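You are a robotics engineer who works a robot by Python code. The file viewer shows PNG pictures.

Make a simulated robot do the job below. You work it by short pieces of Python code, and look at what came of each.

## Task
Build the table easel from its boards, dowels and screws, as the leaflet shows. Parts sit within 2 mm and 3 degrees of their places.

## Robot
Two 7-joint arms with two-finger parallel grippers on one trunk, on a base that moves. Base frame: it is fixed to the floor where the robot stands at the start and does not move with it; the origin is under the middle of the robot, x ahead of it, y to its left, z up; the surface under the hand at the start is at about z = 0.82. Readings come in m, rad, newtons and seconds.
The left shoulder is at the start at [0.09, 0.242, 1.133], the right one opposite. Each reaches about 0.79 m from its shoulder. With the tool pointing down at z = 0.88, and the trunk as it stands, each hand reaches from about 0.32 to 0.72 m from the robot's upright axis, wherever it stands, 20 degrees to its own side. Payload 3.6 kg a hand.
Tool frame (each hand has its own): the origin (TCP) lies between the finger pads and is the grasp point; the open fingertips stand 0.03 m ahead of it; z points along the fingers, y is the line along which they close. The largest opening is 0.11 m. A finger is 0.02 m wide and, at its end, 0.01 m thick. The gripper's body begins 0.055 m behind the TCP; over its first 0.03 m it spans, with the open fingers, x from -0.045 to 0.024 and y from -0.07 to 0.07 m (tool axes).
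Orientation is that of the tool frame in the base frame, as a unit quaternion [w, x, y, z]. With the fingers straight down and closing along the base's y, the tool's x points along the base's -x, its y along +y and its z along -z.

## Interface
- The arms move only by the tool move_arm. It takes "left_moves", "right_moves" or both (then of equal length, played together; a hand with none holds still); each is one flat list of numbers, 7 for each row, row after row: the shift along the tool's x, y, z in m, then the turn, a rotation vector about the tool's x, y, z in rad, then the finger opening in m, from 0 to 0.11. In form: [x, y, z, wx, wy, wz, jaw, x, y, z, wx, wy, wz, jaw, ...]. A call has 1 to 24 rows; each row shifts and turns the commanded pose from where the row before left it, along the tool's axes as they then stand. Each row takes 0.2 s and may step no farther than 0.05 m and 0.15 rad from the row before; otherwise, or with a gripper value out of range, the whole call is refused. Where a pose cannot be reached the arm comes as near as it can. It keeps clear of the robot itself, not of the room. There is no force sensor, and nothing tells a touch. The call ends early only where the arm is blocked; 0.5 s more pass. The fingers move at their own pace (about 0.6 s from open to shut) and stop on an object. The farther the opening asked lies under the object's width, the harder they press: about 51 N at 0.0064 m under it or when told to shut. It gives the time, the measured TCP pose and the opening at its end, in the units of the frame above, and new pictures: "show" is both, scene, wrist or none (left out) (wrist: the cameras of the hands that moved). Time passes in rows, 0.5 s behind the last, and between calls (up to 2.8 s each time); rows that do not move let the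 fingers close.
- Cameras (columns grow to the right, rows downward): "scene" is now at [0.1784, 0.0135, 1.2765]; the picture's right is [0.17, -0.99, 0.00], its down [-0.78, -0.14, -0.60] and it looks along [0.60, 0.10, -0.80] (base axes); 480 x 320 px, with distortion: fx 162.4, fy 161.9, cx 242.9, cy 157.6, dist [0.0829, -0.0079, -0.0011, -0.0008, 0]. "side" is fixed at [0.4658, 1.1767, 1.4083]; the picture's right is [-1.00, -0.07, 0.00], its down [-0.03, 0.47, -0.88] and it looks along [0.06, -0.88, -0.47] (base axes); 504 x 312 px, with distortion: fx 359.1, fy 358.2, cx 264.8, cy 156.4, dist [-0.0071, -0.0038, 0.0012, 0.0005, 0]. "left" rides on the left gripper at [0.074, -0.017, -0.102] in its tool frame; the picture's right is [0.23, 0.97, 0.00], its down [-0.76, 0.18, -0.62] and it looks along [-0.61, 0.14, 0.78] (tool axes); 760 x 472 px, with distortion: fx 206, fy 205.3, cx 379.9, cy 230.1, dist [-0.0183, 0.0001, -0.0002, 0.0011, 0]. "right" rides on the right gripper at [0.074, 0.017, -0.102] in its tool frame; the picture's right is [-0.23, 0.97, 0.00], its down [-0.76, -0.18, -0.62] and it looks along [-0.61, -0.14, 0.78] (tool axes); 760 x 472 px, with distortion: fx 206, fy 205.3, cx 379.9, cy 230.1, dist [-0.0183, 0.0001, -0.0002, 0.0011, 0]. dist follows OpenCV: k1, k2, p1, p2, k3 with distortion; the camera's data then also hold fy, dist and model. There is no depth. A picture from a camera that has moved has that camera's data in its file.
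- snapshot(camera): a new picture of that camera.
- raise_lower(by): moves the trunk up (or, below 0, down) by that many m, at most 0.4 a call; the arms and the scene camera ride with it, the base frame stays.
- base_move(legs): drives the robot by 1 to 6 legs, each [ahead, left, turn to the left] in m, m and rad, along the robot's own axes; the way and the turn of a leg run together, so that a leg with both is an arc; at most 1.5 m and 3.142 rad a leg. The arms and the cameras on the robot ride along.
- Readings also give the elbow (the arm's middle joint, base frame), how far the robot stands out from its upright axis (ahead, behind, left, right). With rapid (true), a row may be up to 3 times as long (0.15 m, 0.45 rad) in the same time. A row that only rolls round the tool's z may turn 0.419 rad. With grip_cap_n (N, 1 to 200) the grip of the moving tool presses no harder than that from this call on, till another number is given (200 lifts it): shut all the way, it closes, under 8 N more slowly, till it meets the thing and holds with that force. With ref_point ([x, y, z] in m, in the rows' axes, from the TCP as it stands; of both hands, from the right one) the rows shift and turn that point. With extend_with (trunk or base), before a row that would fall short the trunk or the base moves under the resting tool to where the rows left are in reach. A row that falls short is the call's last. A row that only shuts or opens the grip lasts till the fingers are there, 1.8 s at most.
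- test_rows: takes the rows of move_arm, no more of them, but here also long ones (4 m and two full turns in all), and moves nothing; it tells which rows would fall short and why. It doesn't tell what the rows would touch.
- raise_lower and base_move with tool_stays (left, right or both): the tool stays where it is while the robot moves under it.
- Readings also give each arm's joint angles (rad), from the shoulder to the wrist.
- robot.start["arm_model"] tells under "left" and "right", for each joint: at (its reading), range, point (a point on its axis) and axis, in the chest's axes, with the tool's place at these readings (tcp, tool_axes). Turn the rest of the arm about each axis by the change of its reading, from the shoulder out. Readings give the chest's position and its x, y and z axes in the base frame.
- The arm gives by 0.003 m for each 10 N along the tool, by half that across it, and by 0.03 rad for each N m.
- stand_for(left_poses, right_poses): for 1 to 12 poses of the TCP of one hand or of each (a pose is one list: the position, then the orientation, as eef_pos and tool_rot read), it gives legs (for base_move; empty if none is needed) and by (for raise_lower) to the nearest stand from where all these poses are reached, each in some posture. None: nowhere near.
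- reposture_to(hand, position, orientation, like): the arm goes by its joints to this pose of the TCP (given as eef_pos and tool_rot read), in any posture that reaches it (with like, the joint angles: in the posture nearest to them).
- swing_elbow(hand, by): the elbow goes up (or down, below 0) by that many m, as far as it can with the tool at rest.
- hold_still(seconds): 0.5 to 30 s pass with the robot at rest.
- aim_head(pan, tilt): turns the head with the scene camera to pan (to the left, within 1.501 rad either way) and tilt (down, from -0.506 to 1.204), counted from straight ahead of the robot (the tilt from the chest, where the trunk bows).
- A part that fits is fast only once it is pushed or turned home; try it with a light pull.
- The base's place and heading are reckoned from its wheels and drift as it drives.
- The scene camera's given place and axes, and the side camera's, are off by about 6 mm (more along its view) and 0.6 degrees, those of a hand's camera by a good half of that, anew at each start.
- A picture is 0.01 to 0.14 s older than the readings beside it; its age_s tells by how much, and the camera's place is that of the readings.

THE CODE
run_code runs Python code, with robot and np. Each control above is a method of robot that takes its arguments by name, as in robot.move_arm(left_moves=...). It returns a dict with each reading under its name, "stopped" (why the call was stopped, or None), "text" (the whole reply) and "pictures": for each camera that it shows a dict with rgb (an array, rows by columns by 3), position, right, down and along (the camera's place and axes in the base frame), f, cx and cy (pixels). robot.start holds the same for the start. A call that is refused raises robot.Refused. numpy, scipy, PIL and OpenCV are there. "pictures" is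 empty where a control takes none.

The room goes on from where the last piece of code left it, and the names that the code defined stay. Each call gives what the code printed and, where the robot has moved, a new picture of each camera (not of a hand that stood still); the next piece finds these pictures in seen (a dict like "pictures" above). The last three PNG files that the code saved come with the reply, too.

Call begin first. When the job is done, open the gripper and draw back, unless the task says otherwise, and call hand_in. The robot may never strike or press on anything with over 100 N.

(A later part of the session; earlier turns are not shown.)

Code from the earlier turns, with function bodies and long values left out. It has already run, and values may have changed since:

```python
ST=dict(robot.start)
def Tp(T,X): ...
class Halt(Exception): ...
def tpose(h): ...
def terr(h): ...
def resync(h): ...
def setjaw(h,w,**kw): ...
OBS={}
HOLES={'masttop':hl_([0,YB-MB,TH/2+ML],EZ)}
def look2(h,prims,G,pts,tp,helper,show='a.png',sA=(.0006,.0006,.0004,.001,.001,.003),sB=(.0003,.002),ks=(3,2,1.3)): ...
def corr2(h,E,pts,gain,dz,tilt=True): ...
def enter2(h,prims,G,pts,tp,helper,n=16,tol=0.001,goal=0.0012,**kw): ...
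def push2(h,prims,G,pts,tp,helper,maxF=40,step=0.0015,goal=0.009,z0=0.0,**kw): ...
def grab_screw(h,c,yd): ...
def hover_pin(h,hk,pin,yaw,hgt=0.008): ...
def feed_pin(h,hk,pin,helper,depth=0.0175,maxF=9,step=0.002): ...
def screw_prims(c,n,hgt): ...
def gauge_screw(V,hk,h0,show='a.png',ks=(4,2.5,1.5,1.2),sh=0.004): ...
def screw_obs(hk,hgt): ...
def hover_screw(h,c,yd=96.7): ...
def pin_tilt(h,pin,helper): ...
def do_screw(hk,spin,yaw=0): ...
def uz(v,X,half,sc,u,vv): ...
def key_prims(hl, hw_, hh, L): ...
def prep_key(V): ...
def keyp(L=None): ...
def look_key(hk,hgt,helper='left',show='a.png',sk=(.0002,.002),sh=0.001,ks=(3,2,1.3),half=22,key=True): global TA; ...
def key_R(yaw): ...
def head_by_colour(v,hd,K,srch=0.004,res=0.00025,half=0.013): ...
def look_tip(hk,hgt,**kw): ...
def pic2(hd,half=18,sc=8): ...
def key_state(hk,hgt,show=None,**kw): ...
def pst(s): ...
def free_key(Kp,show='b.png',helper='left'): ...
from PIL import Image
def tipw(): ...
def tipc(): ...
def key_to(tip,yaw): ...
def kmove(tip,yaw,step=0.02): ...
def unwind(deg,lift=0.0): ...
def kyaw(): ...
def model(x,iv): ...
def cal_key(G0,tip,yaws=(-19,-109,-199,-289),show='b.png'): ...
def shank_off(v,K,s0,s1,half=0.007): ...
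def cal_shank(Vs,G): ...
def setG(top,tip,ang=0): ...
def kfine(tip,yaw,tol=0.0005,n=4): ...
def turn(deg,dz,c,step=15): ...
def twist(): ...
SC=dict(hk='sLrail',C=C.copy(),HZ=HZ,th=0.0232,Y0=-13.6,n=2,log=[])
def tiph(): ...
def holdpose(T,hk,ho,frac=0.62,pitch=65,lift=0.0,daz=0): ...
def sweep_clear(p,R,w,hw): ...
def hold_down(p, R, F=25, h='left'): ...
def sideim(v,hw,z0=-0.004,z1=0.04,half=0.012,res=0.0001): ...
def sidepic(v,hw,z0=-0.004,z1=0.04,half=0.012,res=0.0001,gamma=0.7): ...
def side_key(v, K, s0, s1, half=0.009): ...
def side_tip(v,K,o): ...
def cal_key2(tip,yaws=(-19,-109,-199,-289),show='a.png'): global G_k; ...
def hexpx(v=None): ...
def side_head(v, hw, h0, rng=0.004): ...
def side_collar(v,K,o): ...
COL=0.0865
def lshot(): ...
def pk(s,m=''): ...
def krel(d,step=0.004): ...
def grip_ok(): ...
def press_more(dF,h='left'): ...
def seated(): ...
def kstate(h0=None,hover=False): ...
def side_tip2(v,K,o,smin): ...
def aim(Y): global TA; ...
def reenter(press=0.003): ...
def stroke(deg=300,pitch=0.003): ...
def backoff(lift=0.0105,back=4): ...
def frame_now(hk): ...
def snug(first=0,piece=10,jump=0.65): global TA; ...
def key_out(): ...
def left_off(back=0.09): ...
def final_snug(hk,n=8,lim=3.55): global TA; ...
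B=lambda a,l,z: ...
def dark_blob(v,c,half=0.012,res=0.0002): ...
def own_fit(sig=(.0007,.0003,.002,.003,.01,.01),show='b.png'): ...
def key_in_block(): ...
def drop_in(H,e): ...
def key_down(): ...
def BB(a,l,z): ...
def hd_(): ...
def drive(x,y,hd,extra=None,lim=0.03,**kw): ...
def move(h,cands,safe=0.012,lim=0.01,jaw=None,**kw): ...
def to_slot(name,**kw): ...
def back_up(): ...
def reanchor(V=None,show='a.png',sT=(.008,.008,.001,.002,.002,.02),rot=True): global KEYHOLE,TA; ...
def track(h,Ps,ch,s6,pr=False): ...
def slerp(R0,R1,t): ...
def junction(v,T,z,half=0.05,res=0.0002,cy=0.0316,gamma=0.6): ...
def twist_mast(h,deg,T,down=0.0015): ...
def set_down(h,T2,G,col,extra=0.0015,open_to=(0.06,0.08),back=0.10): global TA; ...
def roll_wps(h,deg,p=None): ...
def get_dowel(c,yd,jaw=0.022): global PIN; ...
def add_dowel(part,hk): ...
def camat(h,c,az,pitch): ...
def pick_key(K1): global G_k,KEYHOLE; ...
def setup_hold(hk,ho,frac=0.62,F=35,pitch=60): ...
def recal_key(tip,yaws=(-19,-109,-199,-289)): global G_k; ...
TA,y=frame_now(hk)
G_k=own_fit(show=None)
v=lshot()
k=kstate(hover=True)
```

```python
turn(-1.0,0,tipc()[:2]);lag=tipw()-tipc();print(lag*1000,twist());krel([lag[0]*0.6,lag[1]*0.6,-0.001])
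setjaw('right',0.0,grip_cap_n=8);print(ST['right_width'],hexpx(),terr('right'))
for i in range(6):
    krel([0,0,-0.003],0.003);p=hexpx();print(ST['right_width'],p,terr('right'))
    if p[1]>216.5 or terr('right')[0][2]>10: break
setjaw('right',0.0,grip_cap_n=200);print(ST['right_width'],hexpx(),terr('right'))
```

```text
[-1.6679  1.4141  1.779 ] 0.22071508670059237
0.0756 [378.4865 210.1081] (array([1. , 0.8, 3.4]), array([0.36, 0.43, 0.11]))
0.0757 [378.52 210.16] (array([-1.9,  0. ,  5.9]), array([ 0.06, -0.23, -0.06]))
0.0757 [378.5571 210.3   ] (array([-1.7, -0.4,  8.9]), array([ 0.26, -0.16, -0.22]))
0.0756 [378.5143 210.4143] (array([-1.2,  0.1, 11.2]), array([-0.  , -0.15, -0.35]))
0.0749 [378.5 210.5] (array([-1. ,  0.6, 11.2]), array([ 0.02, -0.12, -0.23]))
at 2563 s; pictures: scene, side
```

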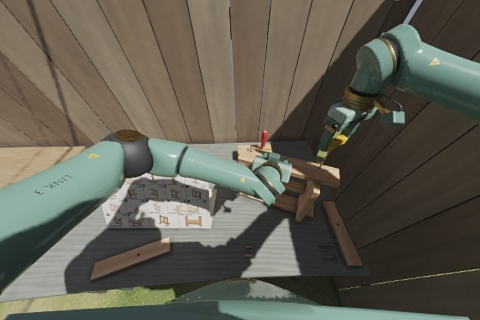

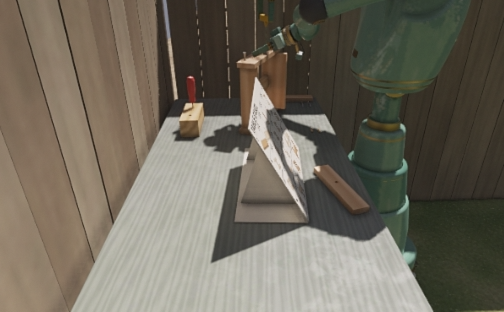

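```python
krel([0,0,0.006],0.003);print(terr('right'))
setjaw('right',0.0,grip_cap_n=2);print(ST['right_width'],hexpx(),terr('right'))
for i in range(5):
    p=hexpx()
    if p[1]>216.5 or terr('right')[0][2]>9: break
    krel([0,0,-0.003],0.003);p=hexpx();print(ST['right_width'],p,terr('right'))
setjaw('right',0.0,grip_cap_n=200);print(ST['right_width'],hexpx(),terr('right'))
```

```text
(array([-0.4,  0.8,  5.2]), array([-0.03, -0.12,  0.  ]))
0.0758 [378.625  210.8194] (array([-1.1,  0.5,  4.8]), array([ 0.04, -0.02, -0.27]))
0.0765 [378.5479 213.7397] (array([-1.4,  0.5,  5.3]), array([ 0.25, -0.06, -0.43]))
0.0765 [378.6709 215.9367] (array([-1.1,  0.1,  5.6]), array([ 0.37, -0.16, -0.56]))
0.0764 [378.7625 217.9375] (array([-0.7,  0.9,  6.5]), array([ 0.32, -0.19, -0.55]))
0.0754 [378.6506 219.0964] (array([ 0.1, -0.5,  5.4]), array([ 0.36,  0.13, -0.62]))
at 2567 s; pictures: scene, right, side
```

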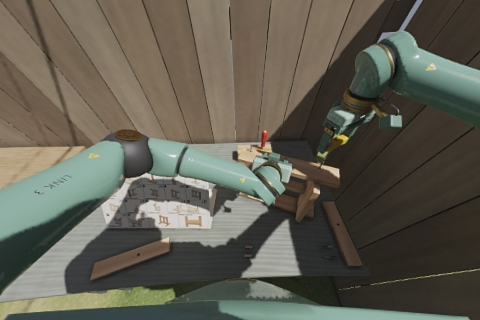

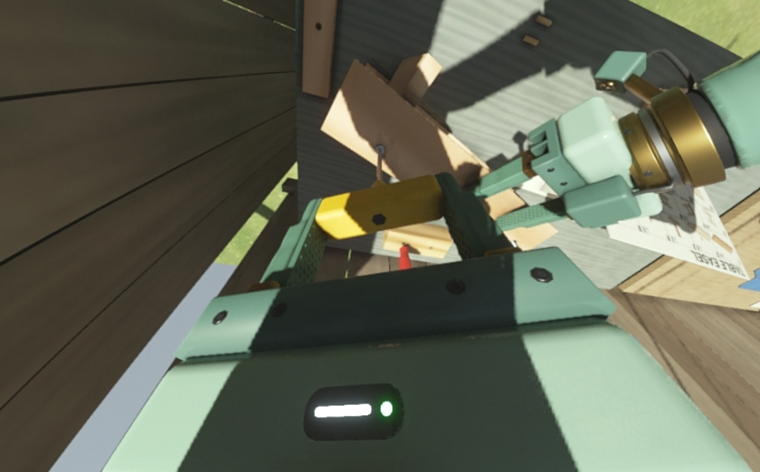

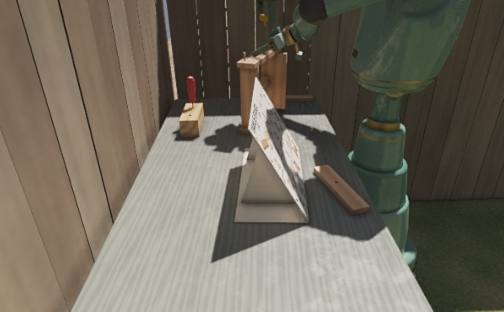

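```python
G_k=G_k.copy();G_k[2,3]-=0.007
krel([0,0,0.005+0.008],0.004);print(terr('right'),ST['right_width'],hexpx())
G_k=own_fit(show='b.png');krel([0,0,0.015]);resync('right')
print(kyaw())
recal_key(np.r_[SC['C'],SC['HZ']+0.025],yaws=(-289,-199,-109,-19));print(hexpx(),kyaw(),ST['right_width'])
```

```text
(array([-0.6,  0.5,  0.9]), array([ 0.06,  0.07, -0.5 ])) 0.0754 [378.7901 219.0864]
  key fit [ 0.4 -0.  -1.2 -4.5  9.7 -4. ] tip [  4.1   0.9 128.7] top [2.4 0.  0.6] hex [378.7195 219.0854]
-325.0052474423459
  offs [-1.05  1.    1.55 -0.4 ] sol [-1.46 -0.15  0.28] res [ 0.03 -0.03  0.03 -0.03]
  tip dz [-1.7 -2.7 -2.5 -2.7]
  offs [-0.75  0.85  1.25 -0.3 ] sol [-1.15 -0.09  0.26] res [ 0.02 -0.02  0.02 -0.02]
tip [  2.6   0.7 131.3] top [2.1 0.  3.2]
[378.6047 219.1279] -18.997490253764624 0.0754
at 2576 s; pictures: scene, right, side, b.png, a.png
```

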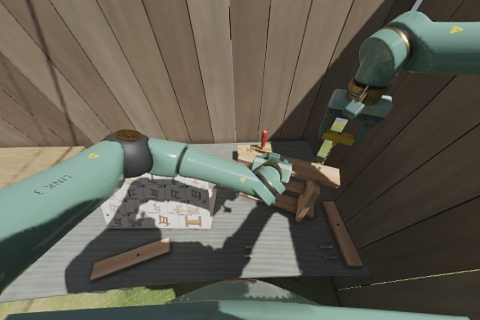

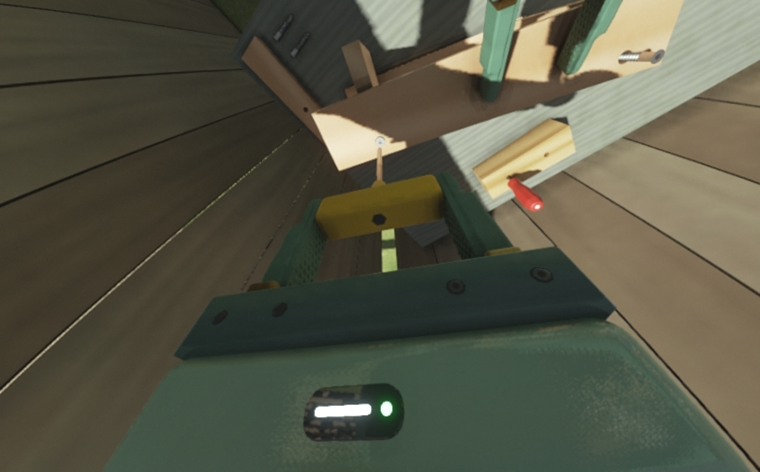

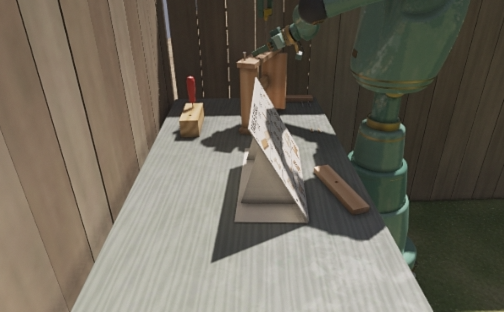

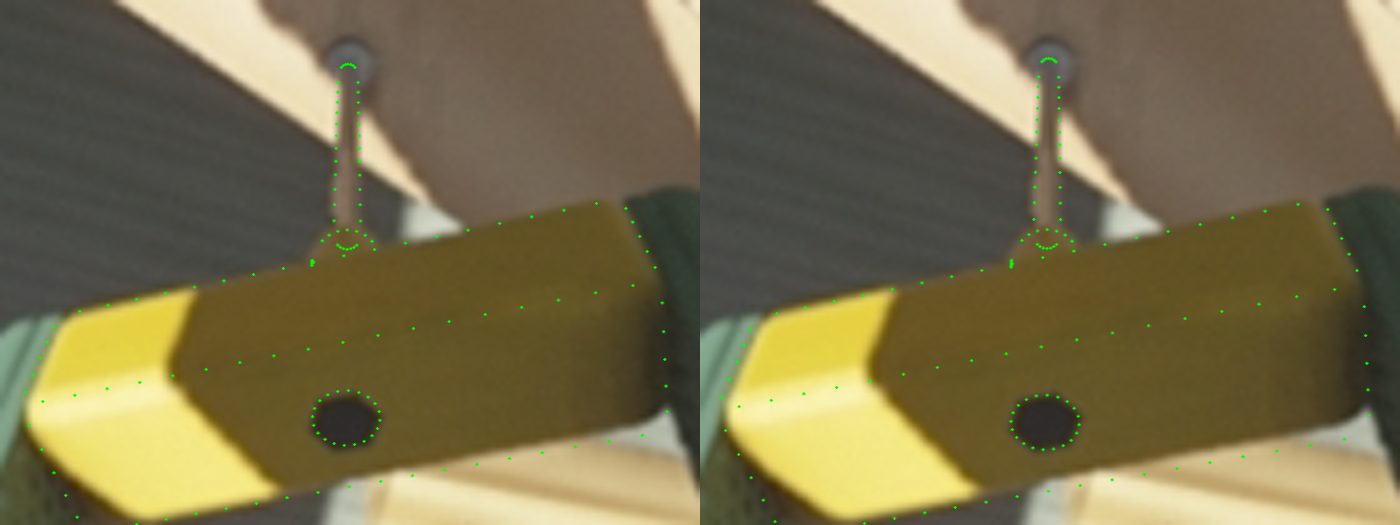

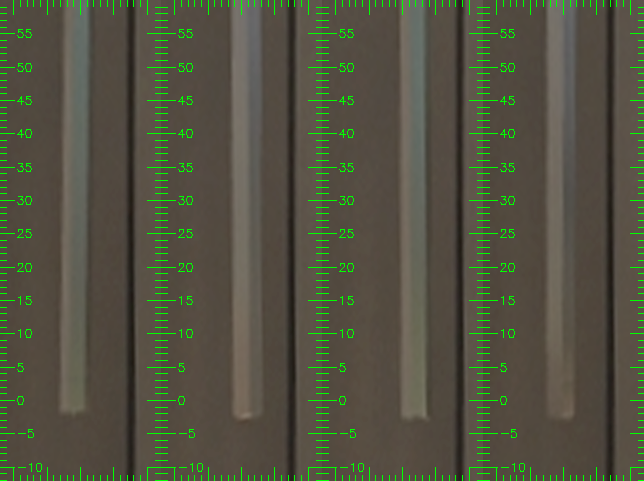

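```python
def grip_ok():
    global G_k
    p=hexpx();d=p-SC['hex']
    if np.abs(d).max()>1.3:
        if abs(d[0])<1 and -5<d[1]<0 and p[1]>208:
            G_k=G_k.copy();G_k[2,3]-=d[1]*0.00126;SC['hex']=p;print('  KEY SLID %.1f mm'%(-d[1]*1.26),p);return False
        raise Halt('key moved in the grip %s'%p)
    return True
def aim(Y):
    global TA
    grip_ok();kmove(np.r_[SC['C'],SC['HZ']+SC['hg']+0.003]+SC['b3'],Y)
    if not grip_ok(): kmove(np.r_[SC['C'],SC['HZ']+SC['hg']+0.003]+SC['b3'],Y)
    for i in range(3):
        k=kstate(hover=True);s=key_state(SC['hk'],max(SC['hg'],0.001),helper=None);d=SC['off']-s['off'];u=k['u'];e=k['du']-d@u
        if abs(e)<0.0015: d=d+u*e*0.8
        SC['C']=SC['C']+0.5*(s['hw'][:2]+SC['off']-SC['C']);TA=look_key.TA.copy();SC['fr']=(s['hw'][:2],s['yaw'])
        if np.linalg.norm(d)>0.005: raise Halt('aim off by %s'%d)
        if np.linalg.norm(d)<0.0014 and k['depth']<-0.0003: break
        krel(np.r_[d,k['depth']+0.003])
    else: raise Halt('aim does not settle')
    SC['b3']+=0.5*(tipc()+np.r_[d,k['depth']+0.003]-np.r_[SC['C'],SC['HZ']+SC['hg']+0.003]-SC['b3']);return d,k,i
def reseat(target=218.0):
    # tip in the socket: slide the handle up between the pads
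    global G_k
    turn(-twist(),0,tipc()[:2]);lag=tipw()-tipc();krel([lag[0]*0.6,lag[1]*0.6,lag[2]-0.004]);p0=hexpx();setjaw('right',0.0,grip_cap_n=2)
    for i in range(6):
        p=hexpx()
        if p[1]>target-1.5 or terr('right')[0][2]>9: break
        krel([0,0,-0.003],0.003)
    setjaw('right',0.0,grip_cap_n=200);p=hexpx();G_k=G_k.copy();G_k[2,3]-=(p[1]-p0[1])*0.0012;SC['hex']=p;print('  reseated',p,ST['right_width'])
SC.update(hex=hexpx(),b3=np.zeros(3),zb=0,nz=0,out=True,Y0=-26)
unwind(SC['Y0']-kyaw())
try:
    snug(120)
except Halt as e: print('HALT',e)
print(SC['hg'],kyaw())
```

```text
in 0 0 0 yaw -24
  yaw -144 head~1.7 tz -1.6 twist 1.40 frame -12.74
  yaw -154 head~1.6 tz -1.7 twist 1.81 frame -12.62
  yaw -164 head~1.5 tz -1.9 twist 1.81 frame -12.71
  yaw -174 head~1.4 tz -1.9 twist 2.24 frame -12.73
  yaw -184 head~1.3 tz -2.4 twist 1.94 frame -12.81
  yaw -194 head~1.3 tz -2.5 twist 1.66 frame -12.66
  yaw -204 head~1.2 tz -2.5 twist 1.77 frame -12.94
  yaw -214 head~1.1 tz -2.4 twist 1.94 frame -12.79
  yaw -224 head~1.0 tz -2.4 twist 1.64 frame -12.86
  yaw -234 head~0.9 tz -2.7 twist 2.11 frame -13.03
  yaw -244 head~0.8 tz -2.4 twist 1.96 frame -12.93
  yaw -254 head~0.8 tz -2.6 twist 1.82 frame -13.05
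  yaw -264 head~0.7 tz -2.7 twist 1.94 frame -12.78
  yaw -274 head~0.6 tz -3.2 twist 1.87 frame -12.91
  yaw -284 head~0.5 tz -2.7 twist 1.92 frame -12.72
  yaw -294 head~0.4 tz -2.8 twist 2.03 frame -12.71
  yaw -304 head~0.3 tz -3.1 twist 1.95 frame -12.61
  yaw -314 head~0.3 tz -3.1 twist 1.97 frame -12.75
  yaw -324 head~0.2 tz -3.0 twist 2.93 frame -12.78
0.0001832940756812695 -323.9994332922597
at 2595 s; pictures: scene, right, side, a.png
```

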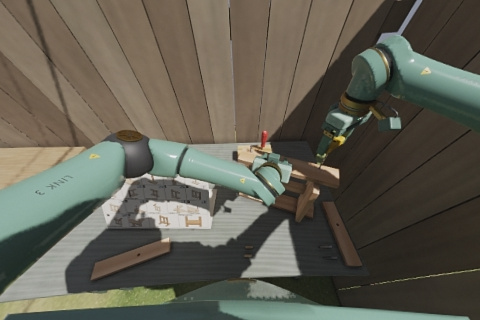

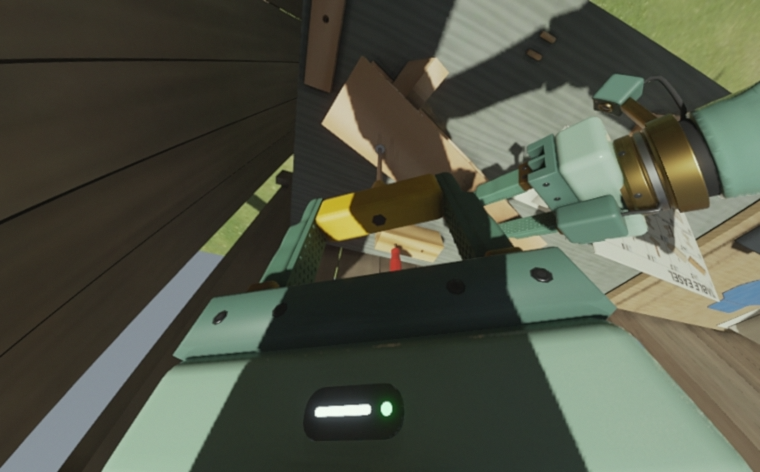

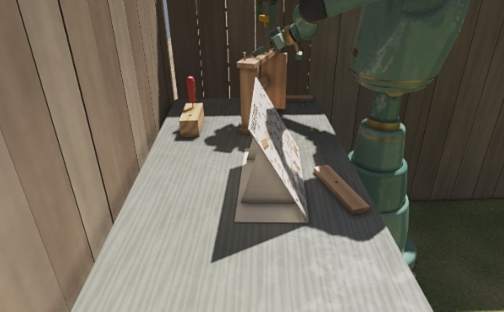

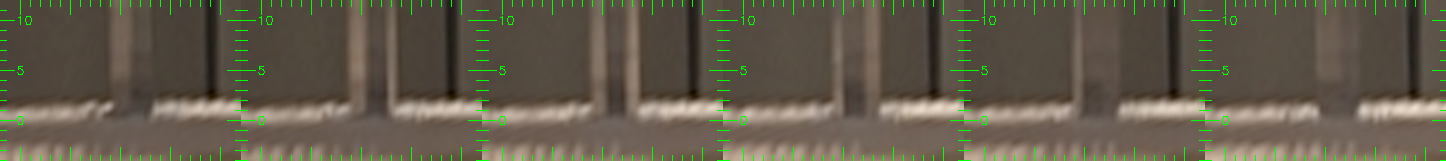

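```python
try:
    backoff();print(reenter()[:3]);SC['out']=False;press_more(15);print(kyaw(),twist())
    final_snug('sRledge',n=12)
except Halt as e: print('HALT',e)
```

```text
(0, 0, 0)
  left lag [-0.3  0.4 11.3]
-18.998866584519106 0.09392016992176554
turned 4 twist 3.18 frame -0.05 0.0755
turned 8 twist 3.61 frame -0.01 0.0756
at 2604 s; pictures: scene, right, side
```

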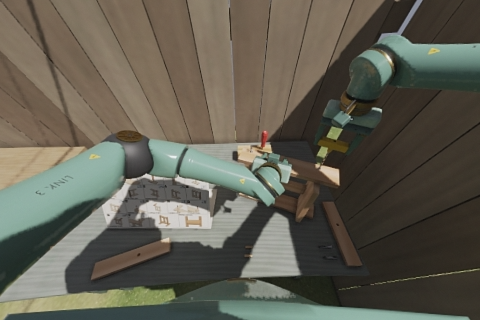

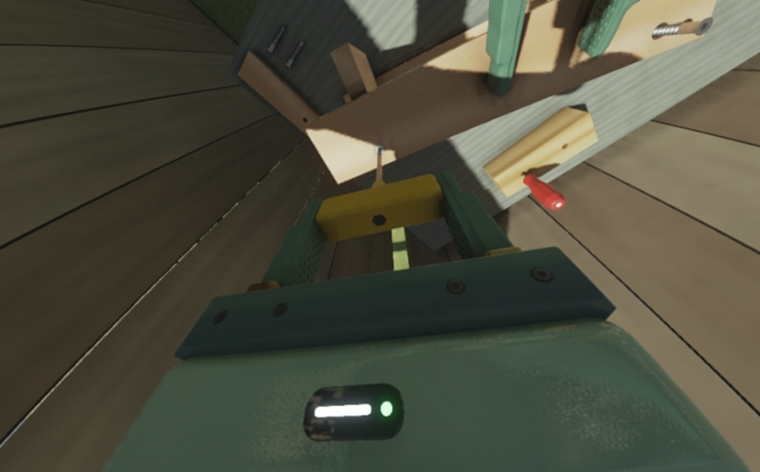

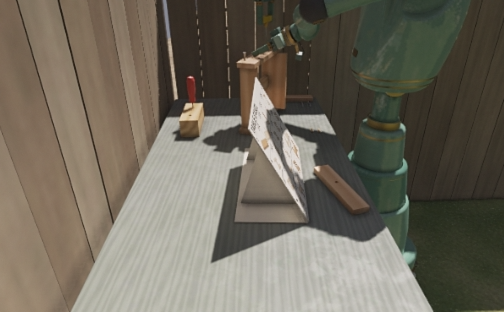

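```python
key_out();left_off()
TA,y=frame_now('sRledge');print(y);screw_obs('sRledge',0)
print(tpose('left')[0],tpose('right')[0],ST['left_elbow'] if 'left_elbow' in ST else ST.keys())
pH,RH=holdpose(TA,'sRrail','sRledge',0.6,60);print(pH,Tp(TA,HOLES['sRrail'][1]))
```

```text
left at [ 0.4969 -0.2044  1.145 ] [ 1.23   0.096 -1.864  2.009  0.691 -1.939  2.356] elb [0.4002, 0.1126, 1.2903] clear 0.203 leaflet w 0.0601
-12.955490870161293
[ 0.4962 -0.2043  1.1452] [ 0.5906 -0.3817  1.2588] [0.4002, 0.1126, 1.2903]
[ 0.5731 -0.2758  1.1232] [ 0.6439 -0.1413  1.101 ]
at 2610 s; pictures: scene, right, left, side
```

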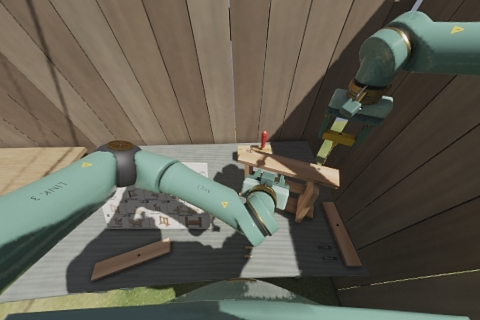

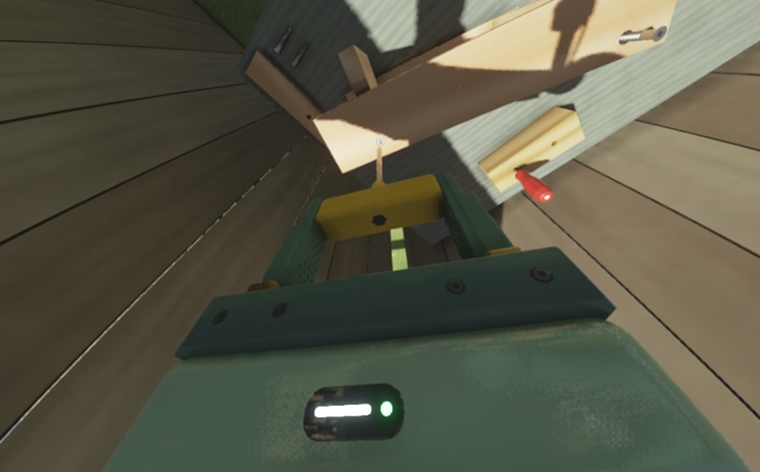

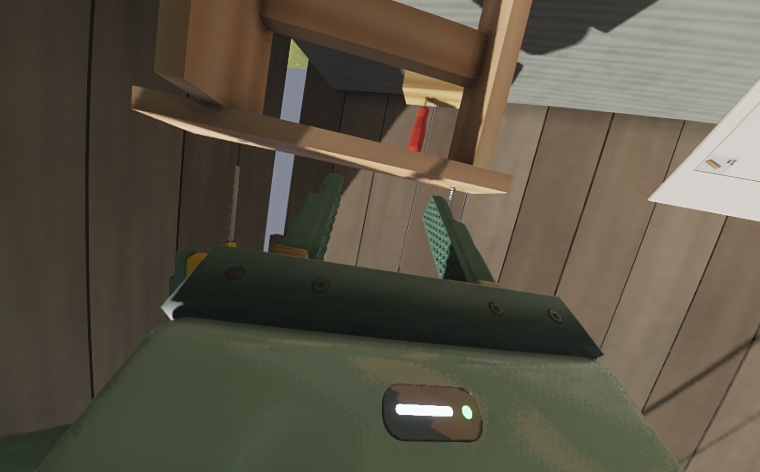

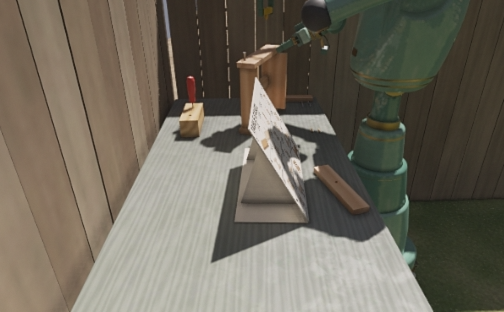

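```python
hk='sRrail';hw=Tp(TA,HOLES[hk][1]);t0=tipc()
try:
    move('right',[[key_to(t0+[0.01,0,0.04],-19),key_to(np.r_[hw[:2],t0[2]+0.04],-19),key_to(hw+[0,0,0.048],-19)]],safe=0.003,lim=0.003);resync('right')
    TA,y=frame_now(hk);hw=Tp(TA,HOLES[hk][1]);print(hw,y)
    setup_hold('sRrail','sRledge',0.6)
    TA,y=frame_now(hk);hw=Tp(TA,HOLES[hk][1]);print(hw,y);grip_ok()
    SC.update(hk=hk,HZ=hw[2],C=hw[:2]+SC['off'],hg=0.029,ims=[],n=0,out=True,Y0=-4,b3=np.zeros(3),collar=False,zb=0,nz=0)
    Image.fromarray(sidepic(lshot(),np.r_[SC['C'],SC['HZ']],z1=0.15,res=0.0002,half=0.03)).save('a.png')
except Halt as e: print('HALT',e)
```

```text
ok, clearance 0.121
right at [ 0.6467 -0.1384  1.2822] [ 1.843  0.073 -1.824  1.002 -1.817  1.836 -2.398] elb [0.464, -0.3643, 1.4799] clear 0.294 sRrail w 0.0755
[ 0.6436 -0.1394  1.101 ] -12.978304827026033
sweep 0.048
ok, clearance 0.019
left at [ 0.5726 -0.2764  1.14  ] [ 1.293 -0.133 -1.854  1.552  0.661 -1.595  2.187] elb [0.41, 0.041, 1.311] clear 0.154 asm w 0.0601
  hold: z above nominal 1.2 mm, lag [1.6 1.1 7.8] F~41
[ 0.6442 -0.1408  1.1003] -12.96819482510246
at 2618 s; pictures: scene, right, left, side, a.png
```

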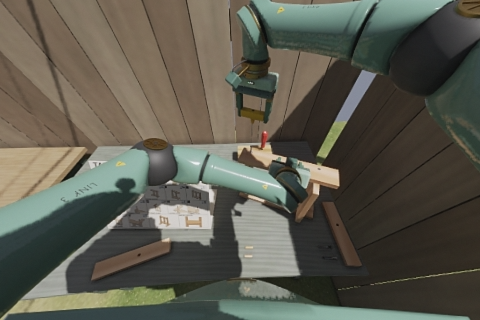

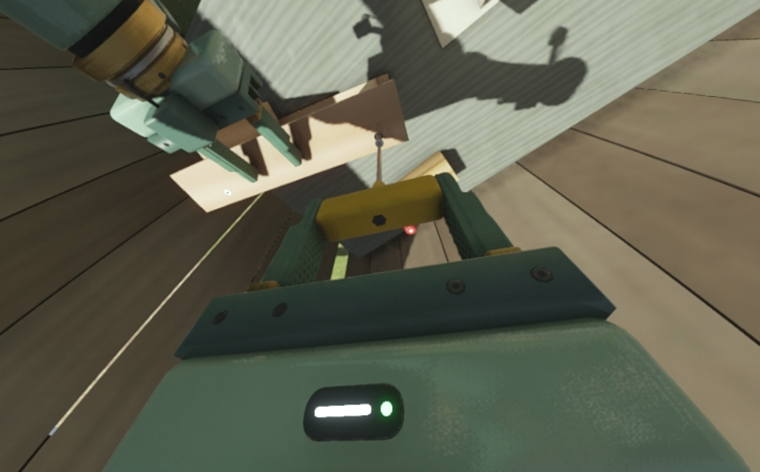

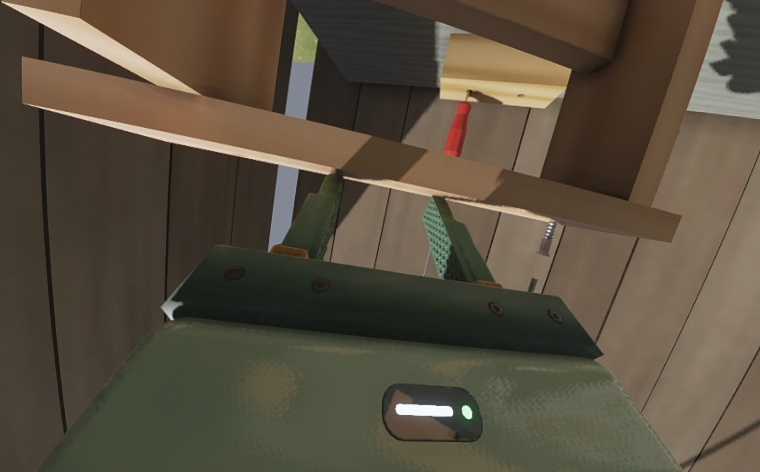

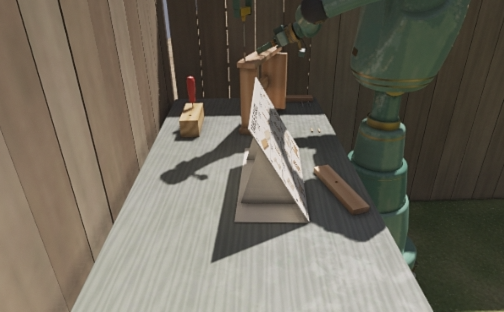

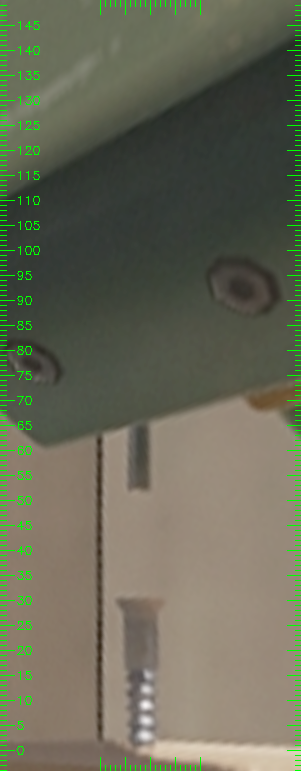

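```python
SC['hg']=0.0302
kmove(np.r_[SC['C'],SC['HZ']+0.0302+0.005],-2)
k=kstate(hover=True);pk(k);print(SC['zb'],k['u'])
s=key_state(hk,0.0295,helper=None,show='b.png');pst(s)
Image.fromarray(sidepic(kstate.v,np.r_[SC['C'],SC['HZ']],z1=0.05)).save('a.png')
```

```text
head 30.2 c -1.6 depth -4.3 du -4.9 lag [ 1.1 -3.2 -2.1] twist -0.34
0.001439970021492585 [ 0.5573 -0.8303]
  tip h 32.9 head 29.0 off [ 1.6 -4.1] lag [ 1.1 -3.5 -2.1] frame [ 644.3 -140.4] -12.84 w 0.0755
at 2620 s; pictures: scene, right, side, b.png, a.png
```

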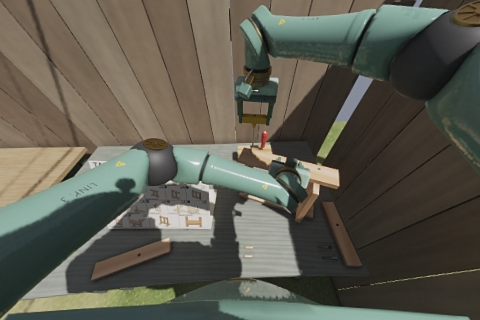

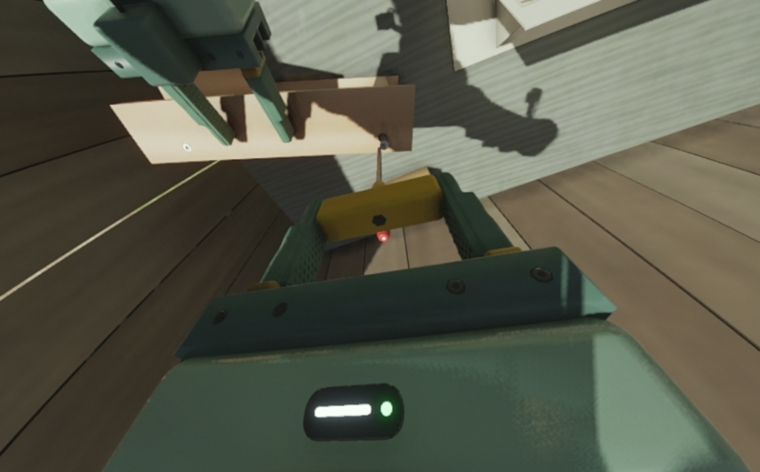

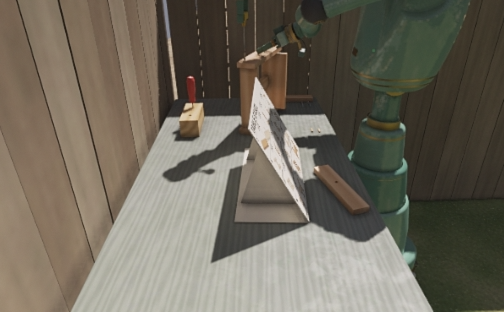

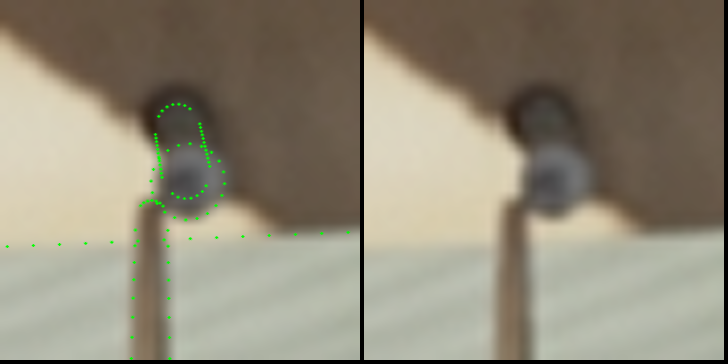

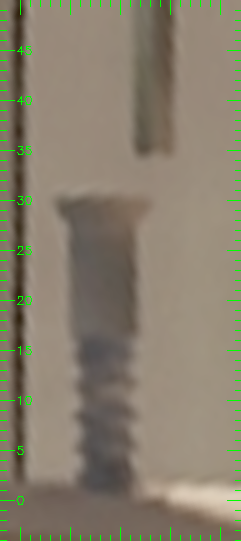

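```python
SC['b3']=np.array([-0.001,0.004,0.0007])
try:
    for i in range(4): stroke()
except Halt as e: print('HALT',e)
```

```text
stroke 1 tries 0/0/2 deg 284 from 29.8 frame [ 644.3 -139.8] -12.83 b [-0.9  4.1  0.6] | head 27.5 c -1.6 depth 2.7 du -0.5 lag [-0.2 -2.8  0.9] twist 0.25
stroke 2 tries 0/0/0 deg 300 from 27.3 frame [ 643.7 -140.6] -12.82 b [-1.1  3.8  0.8] | head 24.9 c -1.0 depth 2.2 du 0.0 lag [ 0.5 -2.1  1.2] twist 0.52
  KEY SLID 5.1 mm [378.8052 214.974 ]
stroke 3 tries 0/0/0 deg 300 from 24.9 frame [ 644.  -140.4] -12.87 b [-0.8  3.6  0.9] | head 22.4 c -0.6 depth 2.5 du 0.1 lag [-0.9 -2.4  1.4] twist 0.57
stroke 4 tries 0/0/0 deg 300 from 22.4 frame [ 645.5 -140.6] -12.84 b [-0.9  3.2  1.4] | head 19.9 c -1.6 depth 2.4 du -0.1 lag [-1.  -2.6  0.7] twist 0.67
at 2660 s; pictures: scene, right, side, a.png
```

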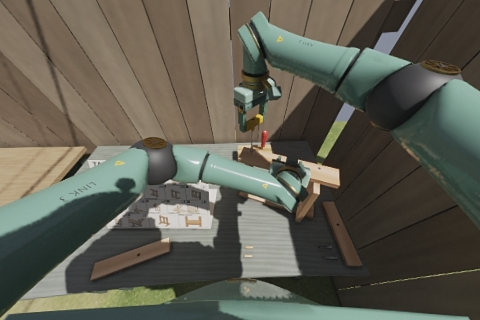

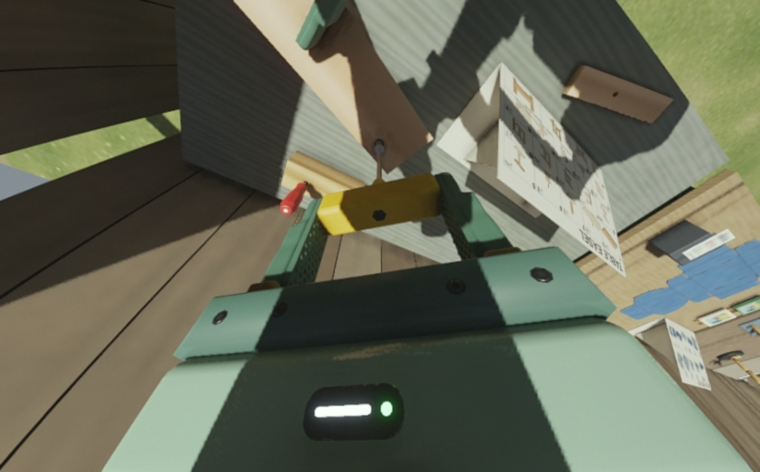

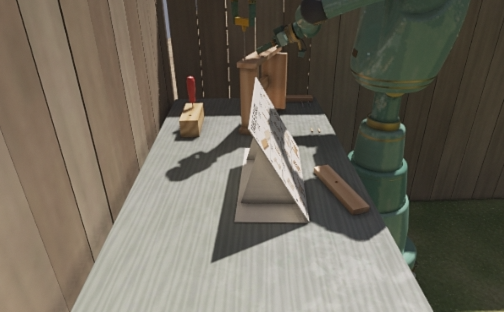

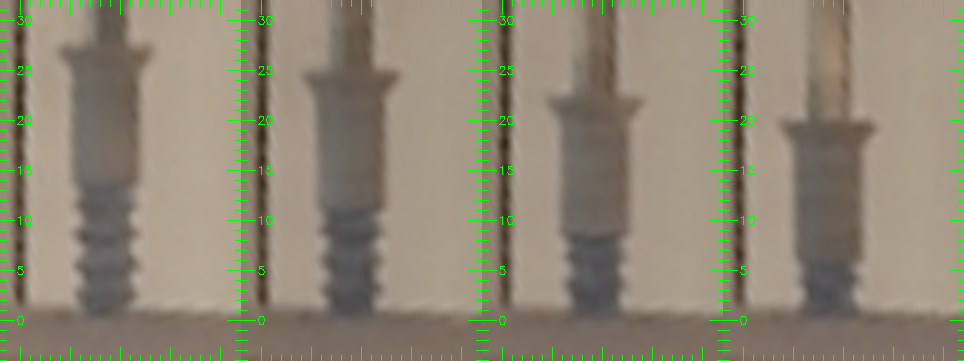

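```python
def strokes(n,until=0.0):
    for i in range(n):
        if SC['hg']<until: break
        stroke()
        if SC['hex'][1]<213: reseat()
try:
    strokes(3);backoff();press_more(8);strokes(2)
except Halt as e: print('HALT',e)
```

```text
stroke 5 tries 0/1/0 deg 300 from 19.9 frame [ 644.3 -140.4] -12.84 b [-1.7  3.5  1.2] | head 17.4 c -1.0 depth 3.3 du 0.1 lag [-0.7 -3.1  0.8] twist 0.76
stroke 6 tries 0/0/0 deg 300 from 17.3 frame [ 644.5 -140.5] -12.84 b [-2.   3.8  0.7] | head 14.9 c -1.0 depth 2.5 du 0.0 lag [ 0.1 -3.1  2.6] twist 0.76
stroke 7 tries 0/1/3 deg 270 from 14.8 frame [ 644.7 -140.3] -12.91 b [-1.3  3.9  1.4] | head 12.7 c 0.8 depth 2.8 du -0.4 lag [ 1.2 -4.2  0.5] twist 0.28
  left lag [1.9 1.6 8.8]
stroke 8 tries 0/0/3 deg 245 from 13.1 frame [ 646.8 -141. ] -13.39 b [-1.3  4.   0.8] | head 11.1 c 1.0 depth 2.9 du -0.3 lag [-0.  -3.5  2.9] twist 1.02
   miss head 10.7 c 0.2 depth -0.0 du 0.4 lag [ 2.6 -4.5  7.1] twist -0.41
stroke 9 tries 1/0/0 deg 300 from 10.7 frame [ 648.1 -141.1] -13.68 b [-2.1  5.3 -0.3] | head 8.2 c -0.4 depth 4.0 du -0.1 lag [ 0.4 -5.1  1.1] twist 1.21
at 2730 s; pictures: scene, right, side, a.png
```

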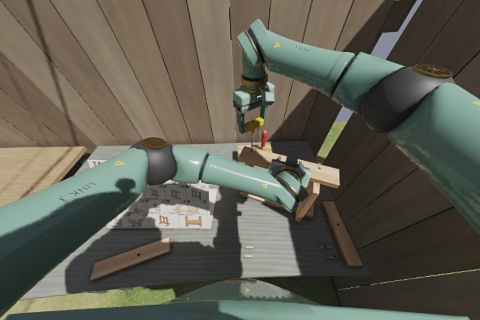

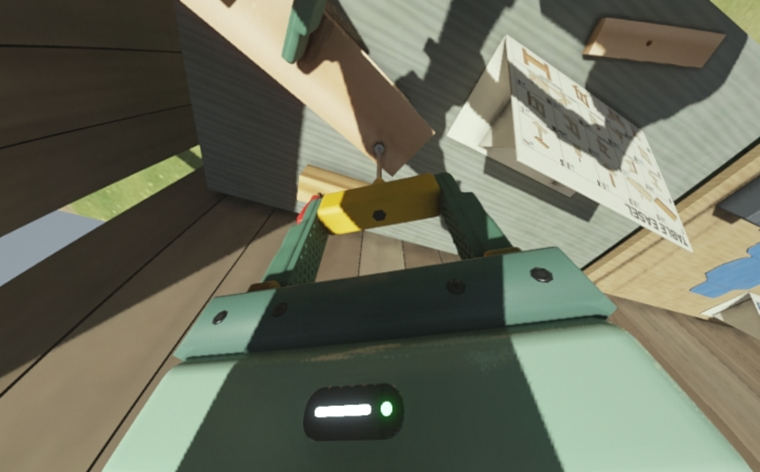

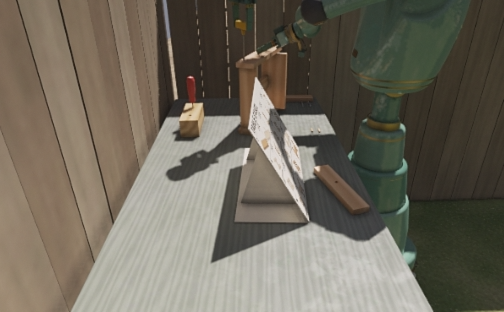

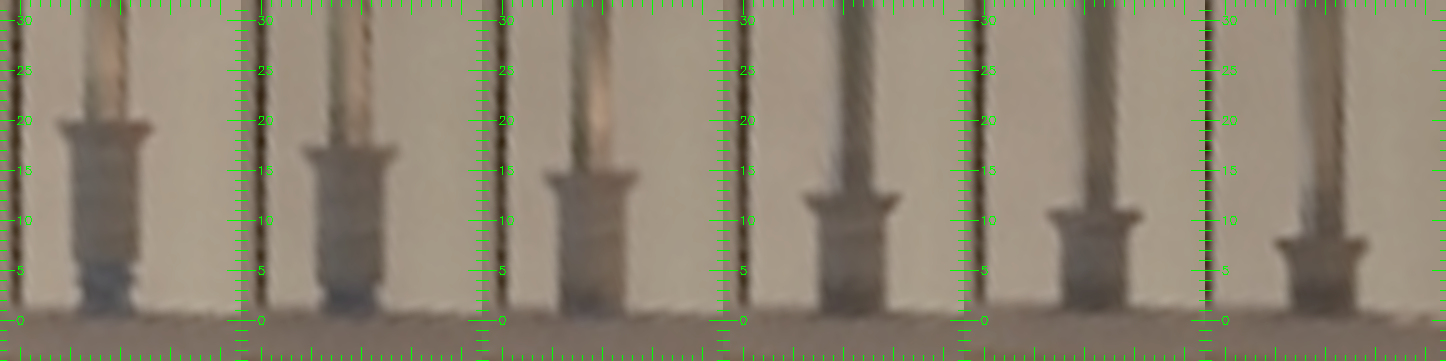

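```python
try:
    backoff();press_more(8);strokes(2);snug(200)
except Halt as e: print('HALT',e)
print(SC['hg'],kyaw())
```

```text
left lag [ 0.4  1.5 10.4]
stroke 10 tries 0/0/3 deg 250 from 8.3 frame [ 647.6 -141.4] -13.63 b [-2.4  5.2 -1.2] | head 6.5 c -1.2 depth 3.4 du -0.7 lag [ 0.8 -3.3  4.3] twist 1.71
stroke 11 tries 0/0/0 deg 300 from 6.4 frame [ 647.3 -141.2] -13.67 b [-3.   5.1 -0.7] | head 3.9 c -0.0 depth 3.0 du 0.2 lag [ 3.6 -4.9  2.3] twist 1.10
in 0 0 0 yaw -16
  yaw -216 head~2.2 tz -0.2 twist 1.40 frame -14.19
  yaw -226 head~2.1 tz -0.2 twist 1.37 frame -14.11
  yaw -236 head~2.0 tz -0.8 twist 1.46 frame -14.10
  yaw -246 head~1.9 tz -0.5 twist 1.15 frame -14.16
  yaw -256 head~1.9 tz -1.4 twist 1.40 frame -14.02
  yaw -266 head~1.8 tz -1.1 twist 1.56 frame -14.15
  yaw -276 head~1.7 tz -0.9 twist 1.85 frame -14.16
  yaw -286 head~1.6 tz -0.6 twist 1.24 frame -14.11
  yaw -296 head~1.5 tz -0.7 twist 1.40 frame -14.12
  yaw -306 head~1.4 tz -1.3 twist 1.44 frame -14.07
  yaw -316 head~1.4 tz -1.2 twist 1.69 frame -14.09
  yaw -326 head~1.3 tz -1.8 twist 1.39 frame -14.11
0.0012749527743552108 -325.99886658451476
at 2772 s; pictures: scene, right, side, a.png
```

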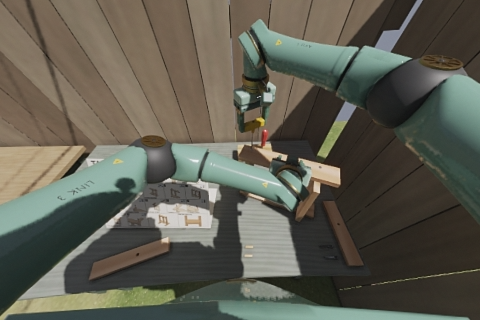

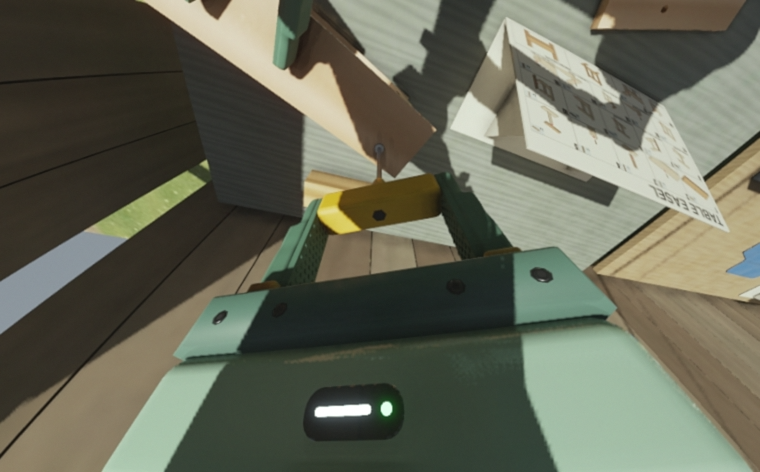

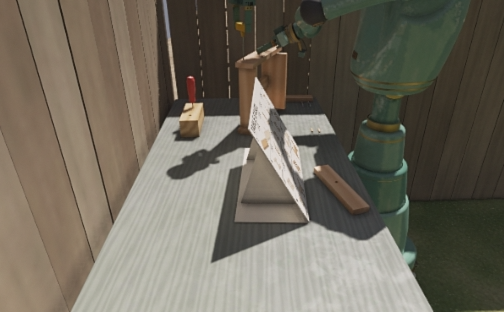

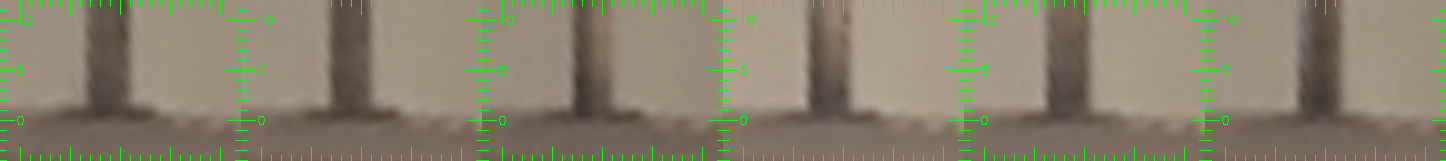

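```python
try:
    snug(0,8,cap=200)
except Halt as e: print('HALT',e)
print(SC['hg'],kyaw())
```

```text
miss head 1.3 c -1.0 depth 0.1 du -1.6 lag [ 4.5 -5.6  9.3] twist -0.29
in 1 1 0 yaw -21
  yaw -29 head~1.2 tz -1.6 twist 1.46 frame -14.15
  yaw -37 head~1.1 tz -1.6 twist 1.16 frame -14.31
  yaw -45 head~1.1 tz -2.3 twist 1.66 frame -14.25
  yaw -53 head~1.0 tz -1.8 twist 1.54 frame -14.44
  yaw -61 head~0.9 tz -1.8 twist 1.78 frame -14.32
  yaw -69 head~0.9 tz -1.8 twist 1.08 frame -14.25
  yaw -77 head~0.8 tz -1.4 twist 1.54 frame -14.13
  yaw -85 head~0.7 tz -2.0 twist 1.36 frame -14.21
  yaw -93 head~0.7 tz -2.7 twist 1.52 frame -14.24
  yaw -101 head~0.6 tz -2.1 twist 1.33 frame -14.19
  yaw -109 head~0.5 tz -2.6 twist 1.50 frame -14.30
  yaw -117 head~0.5 tz -2.3 twist 1.41 frame -14.20
  yaw -125 head~0.4 tz -2.0 twist 1.20 frame -14.14
  yaw -133 head~0.3 tz -1.6 twist 1.84 frame -14.13
  yaw -141 head~0.3 tz -1.8 twist 2.51 frame -14.12
0.00027495277435521034 -140.9982998767736
at 2799 s; pictures: scene, right, side, a.png
```

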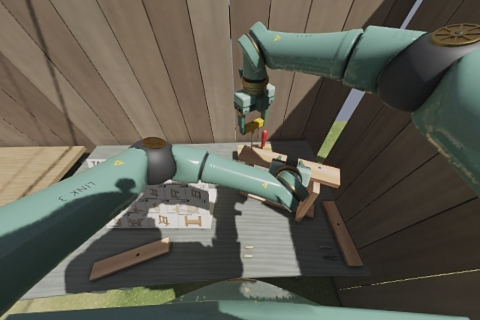

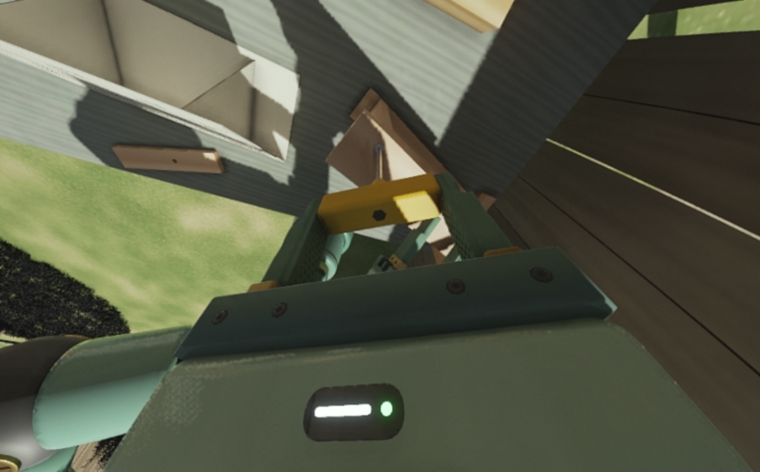

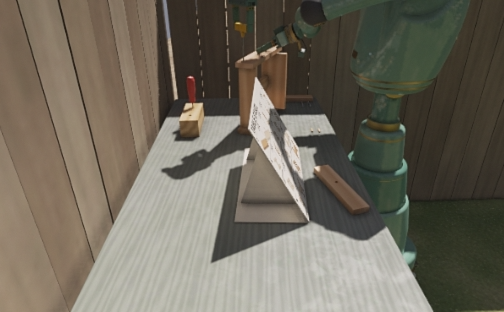

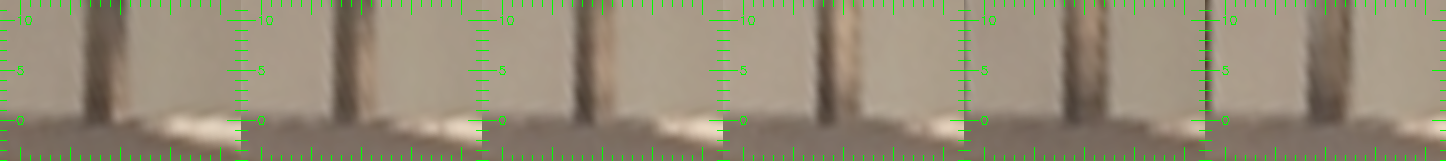

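```python
try:
    press_more(7);final_snug('sRrail',n=8,lim=3.25)
except Halt as e: print('HALT',e)
```

```text
left lag [-0.3  1.1 10.4]
turned 4 twist 3.14 frame 0.03 0.0747
turned 8 twist 3.32 frame 0.02 0.0747
at 2800 s; pictures: scene, right, side
```

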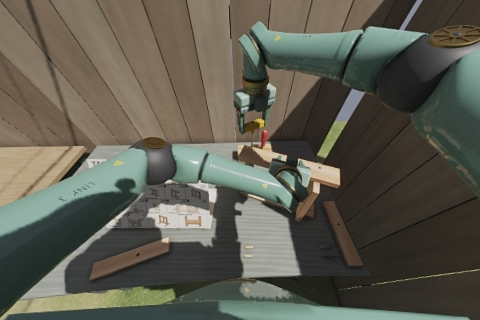

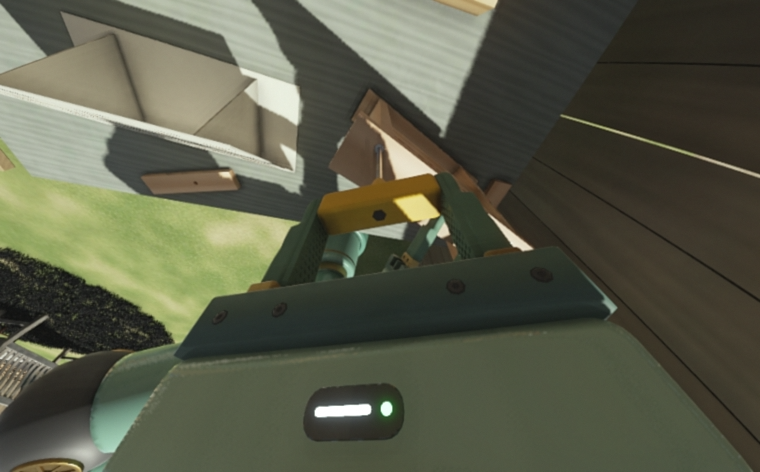

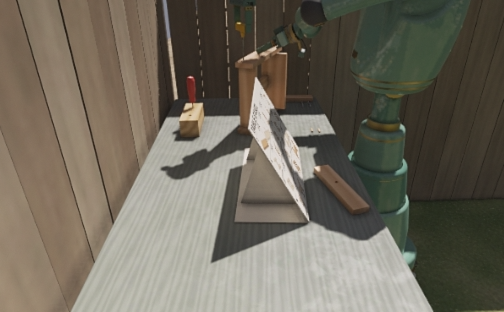

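```python
key_out();left_off()
TA,y=frame_now('sRrail');print(y,TA.round(4));screw_obs('sRrail',0)
print(OBS.keys())
```

```text
left at [ 0.4894 -0.2522  1.1452] [ 1.162 -0.045 -1.813  1.881  0.705 -1.984  2.327] elb [0.396, 0.0669, 1.2754] clear 0.197 leaflet w 0.0601
-14.300736043078823 [[-0.0021  0.969   0.247   0.553 ]
 [ 0.0027 -0.247   0.969  -0.3685]
 [ 1.      0.0027 -0.0021  0.9593]
 [ 0.      0.      0.      1.    ]]
dict_keys(['leaflet', 'table', 'block', 'tools', 'fenceR', 'table2', 'asm', 'foot1', 'fenceB', 'foot2'])
at 2807 s; pictures: scene, right, left, side
```

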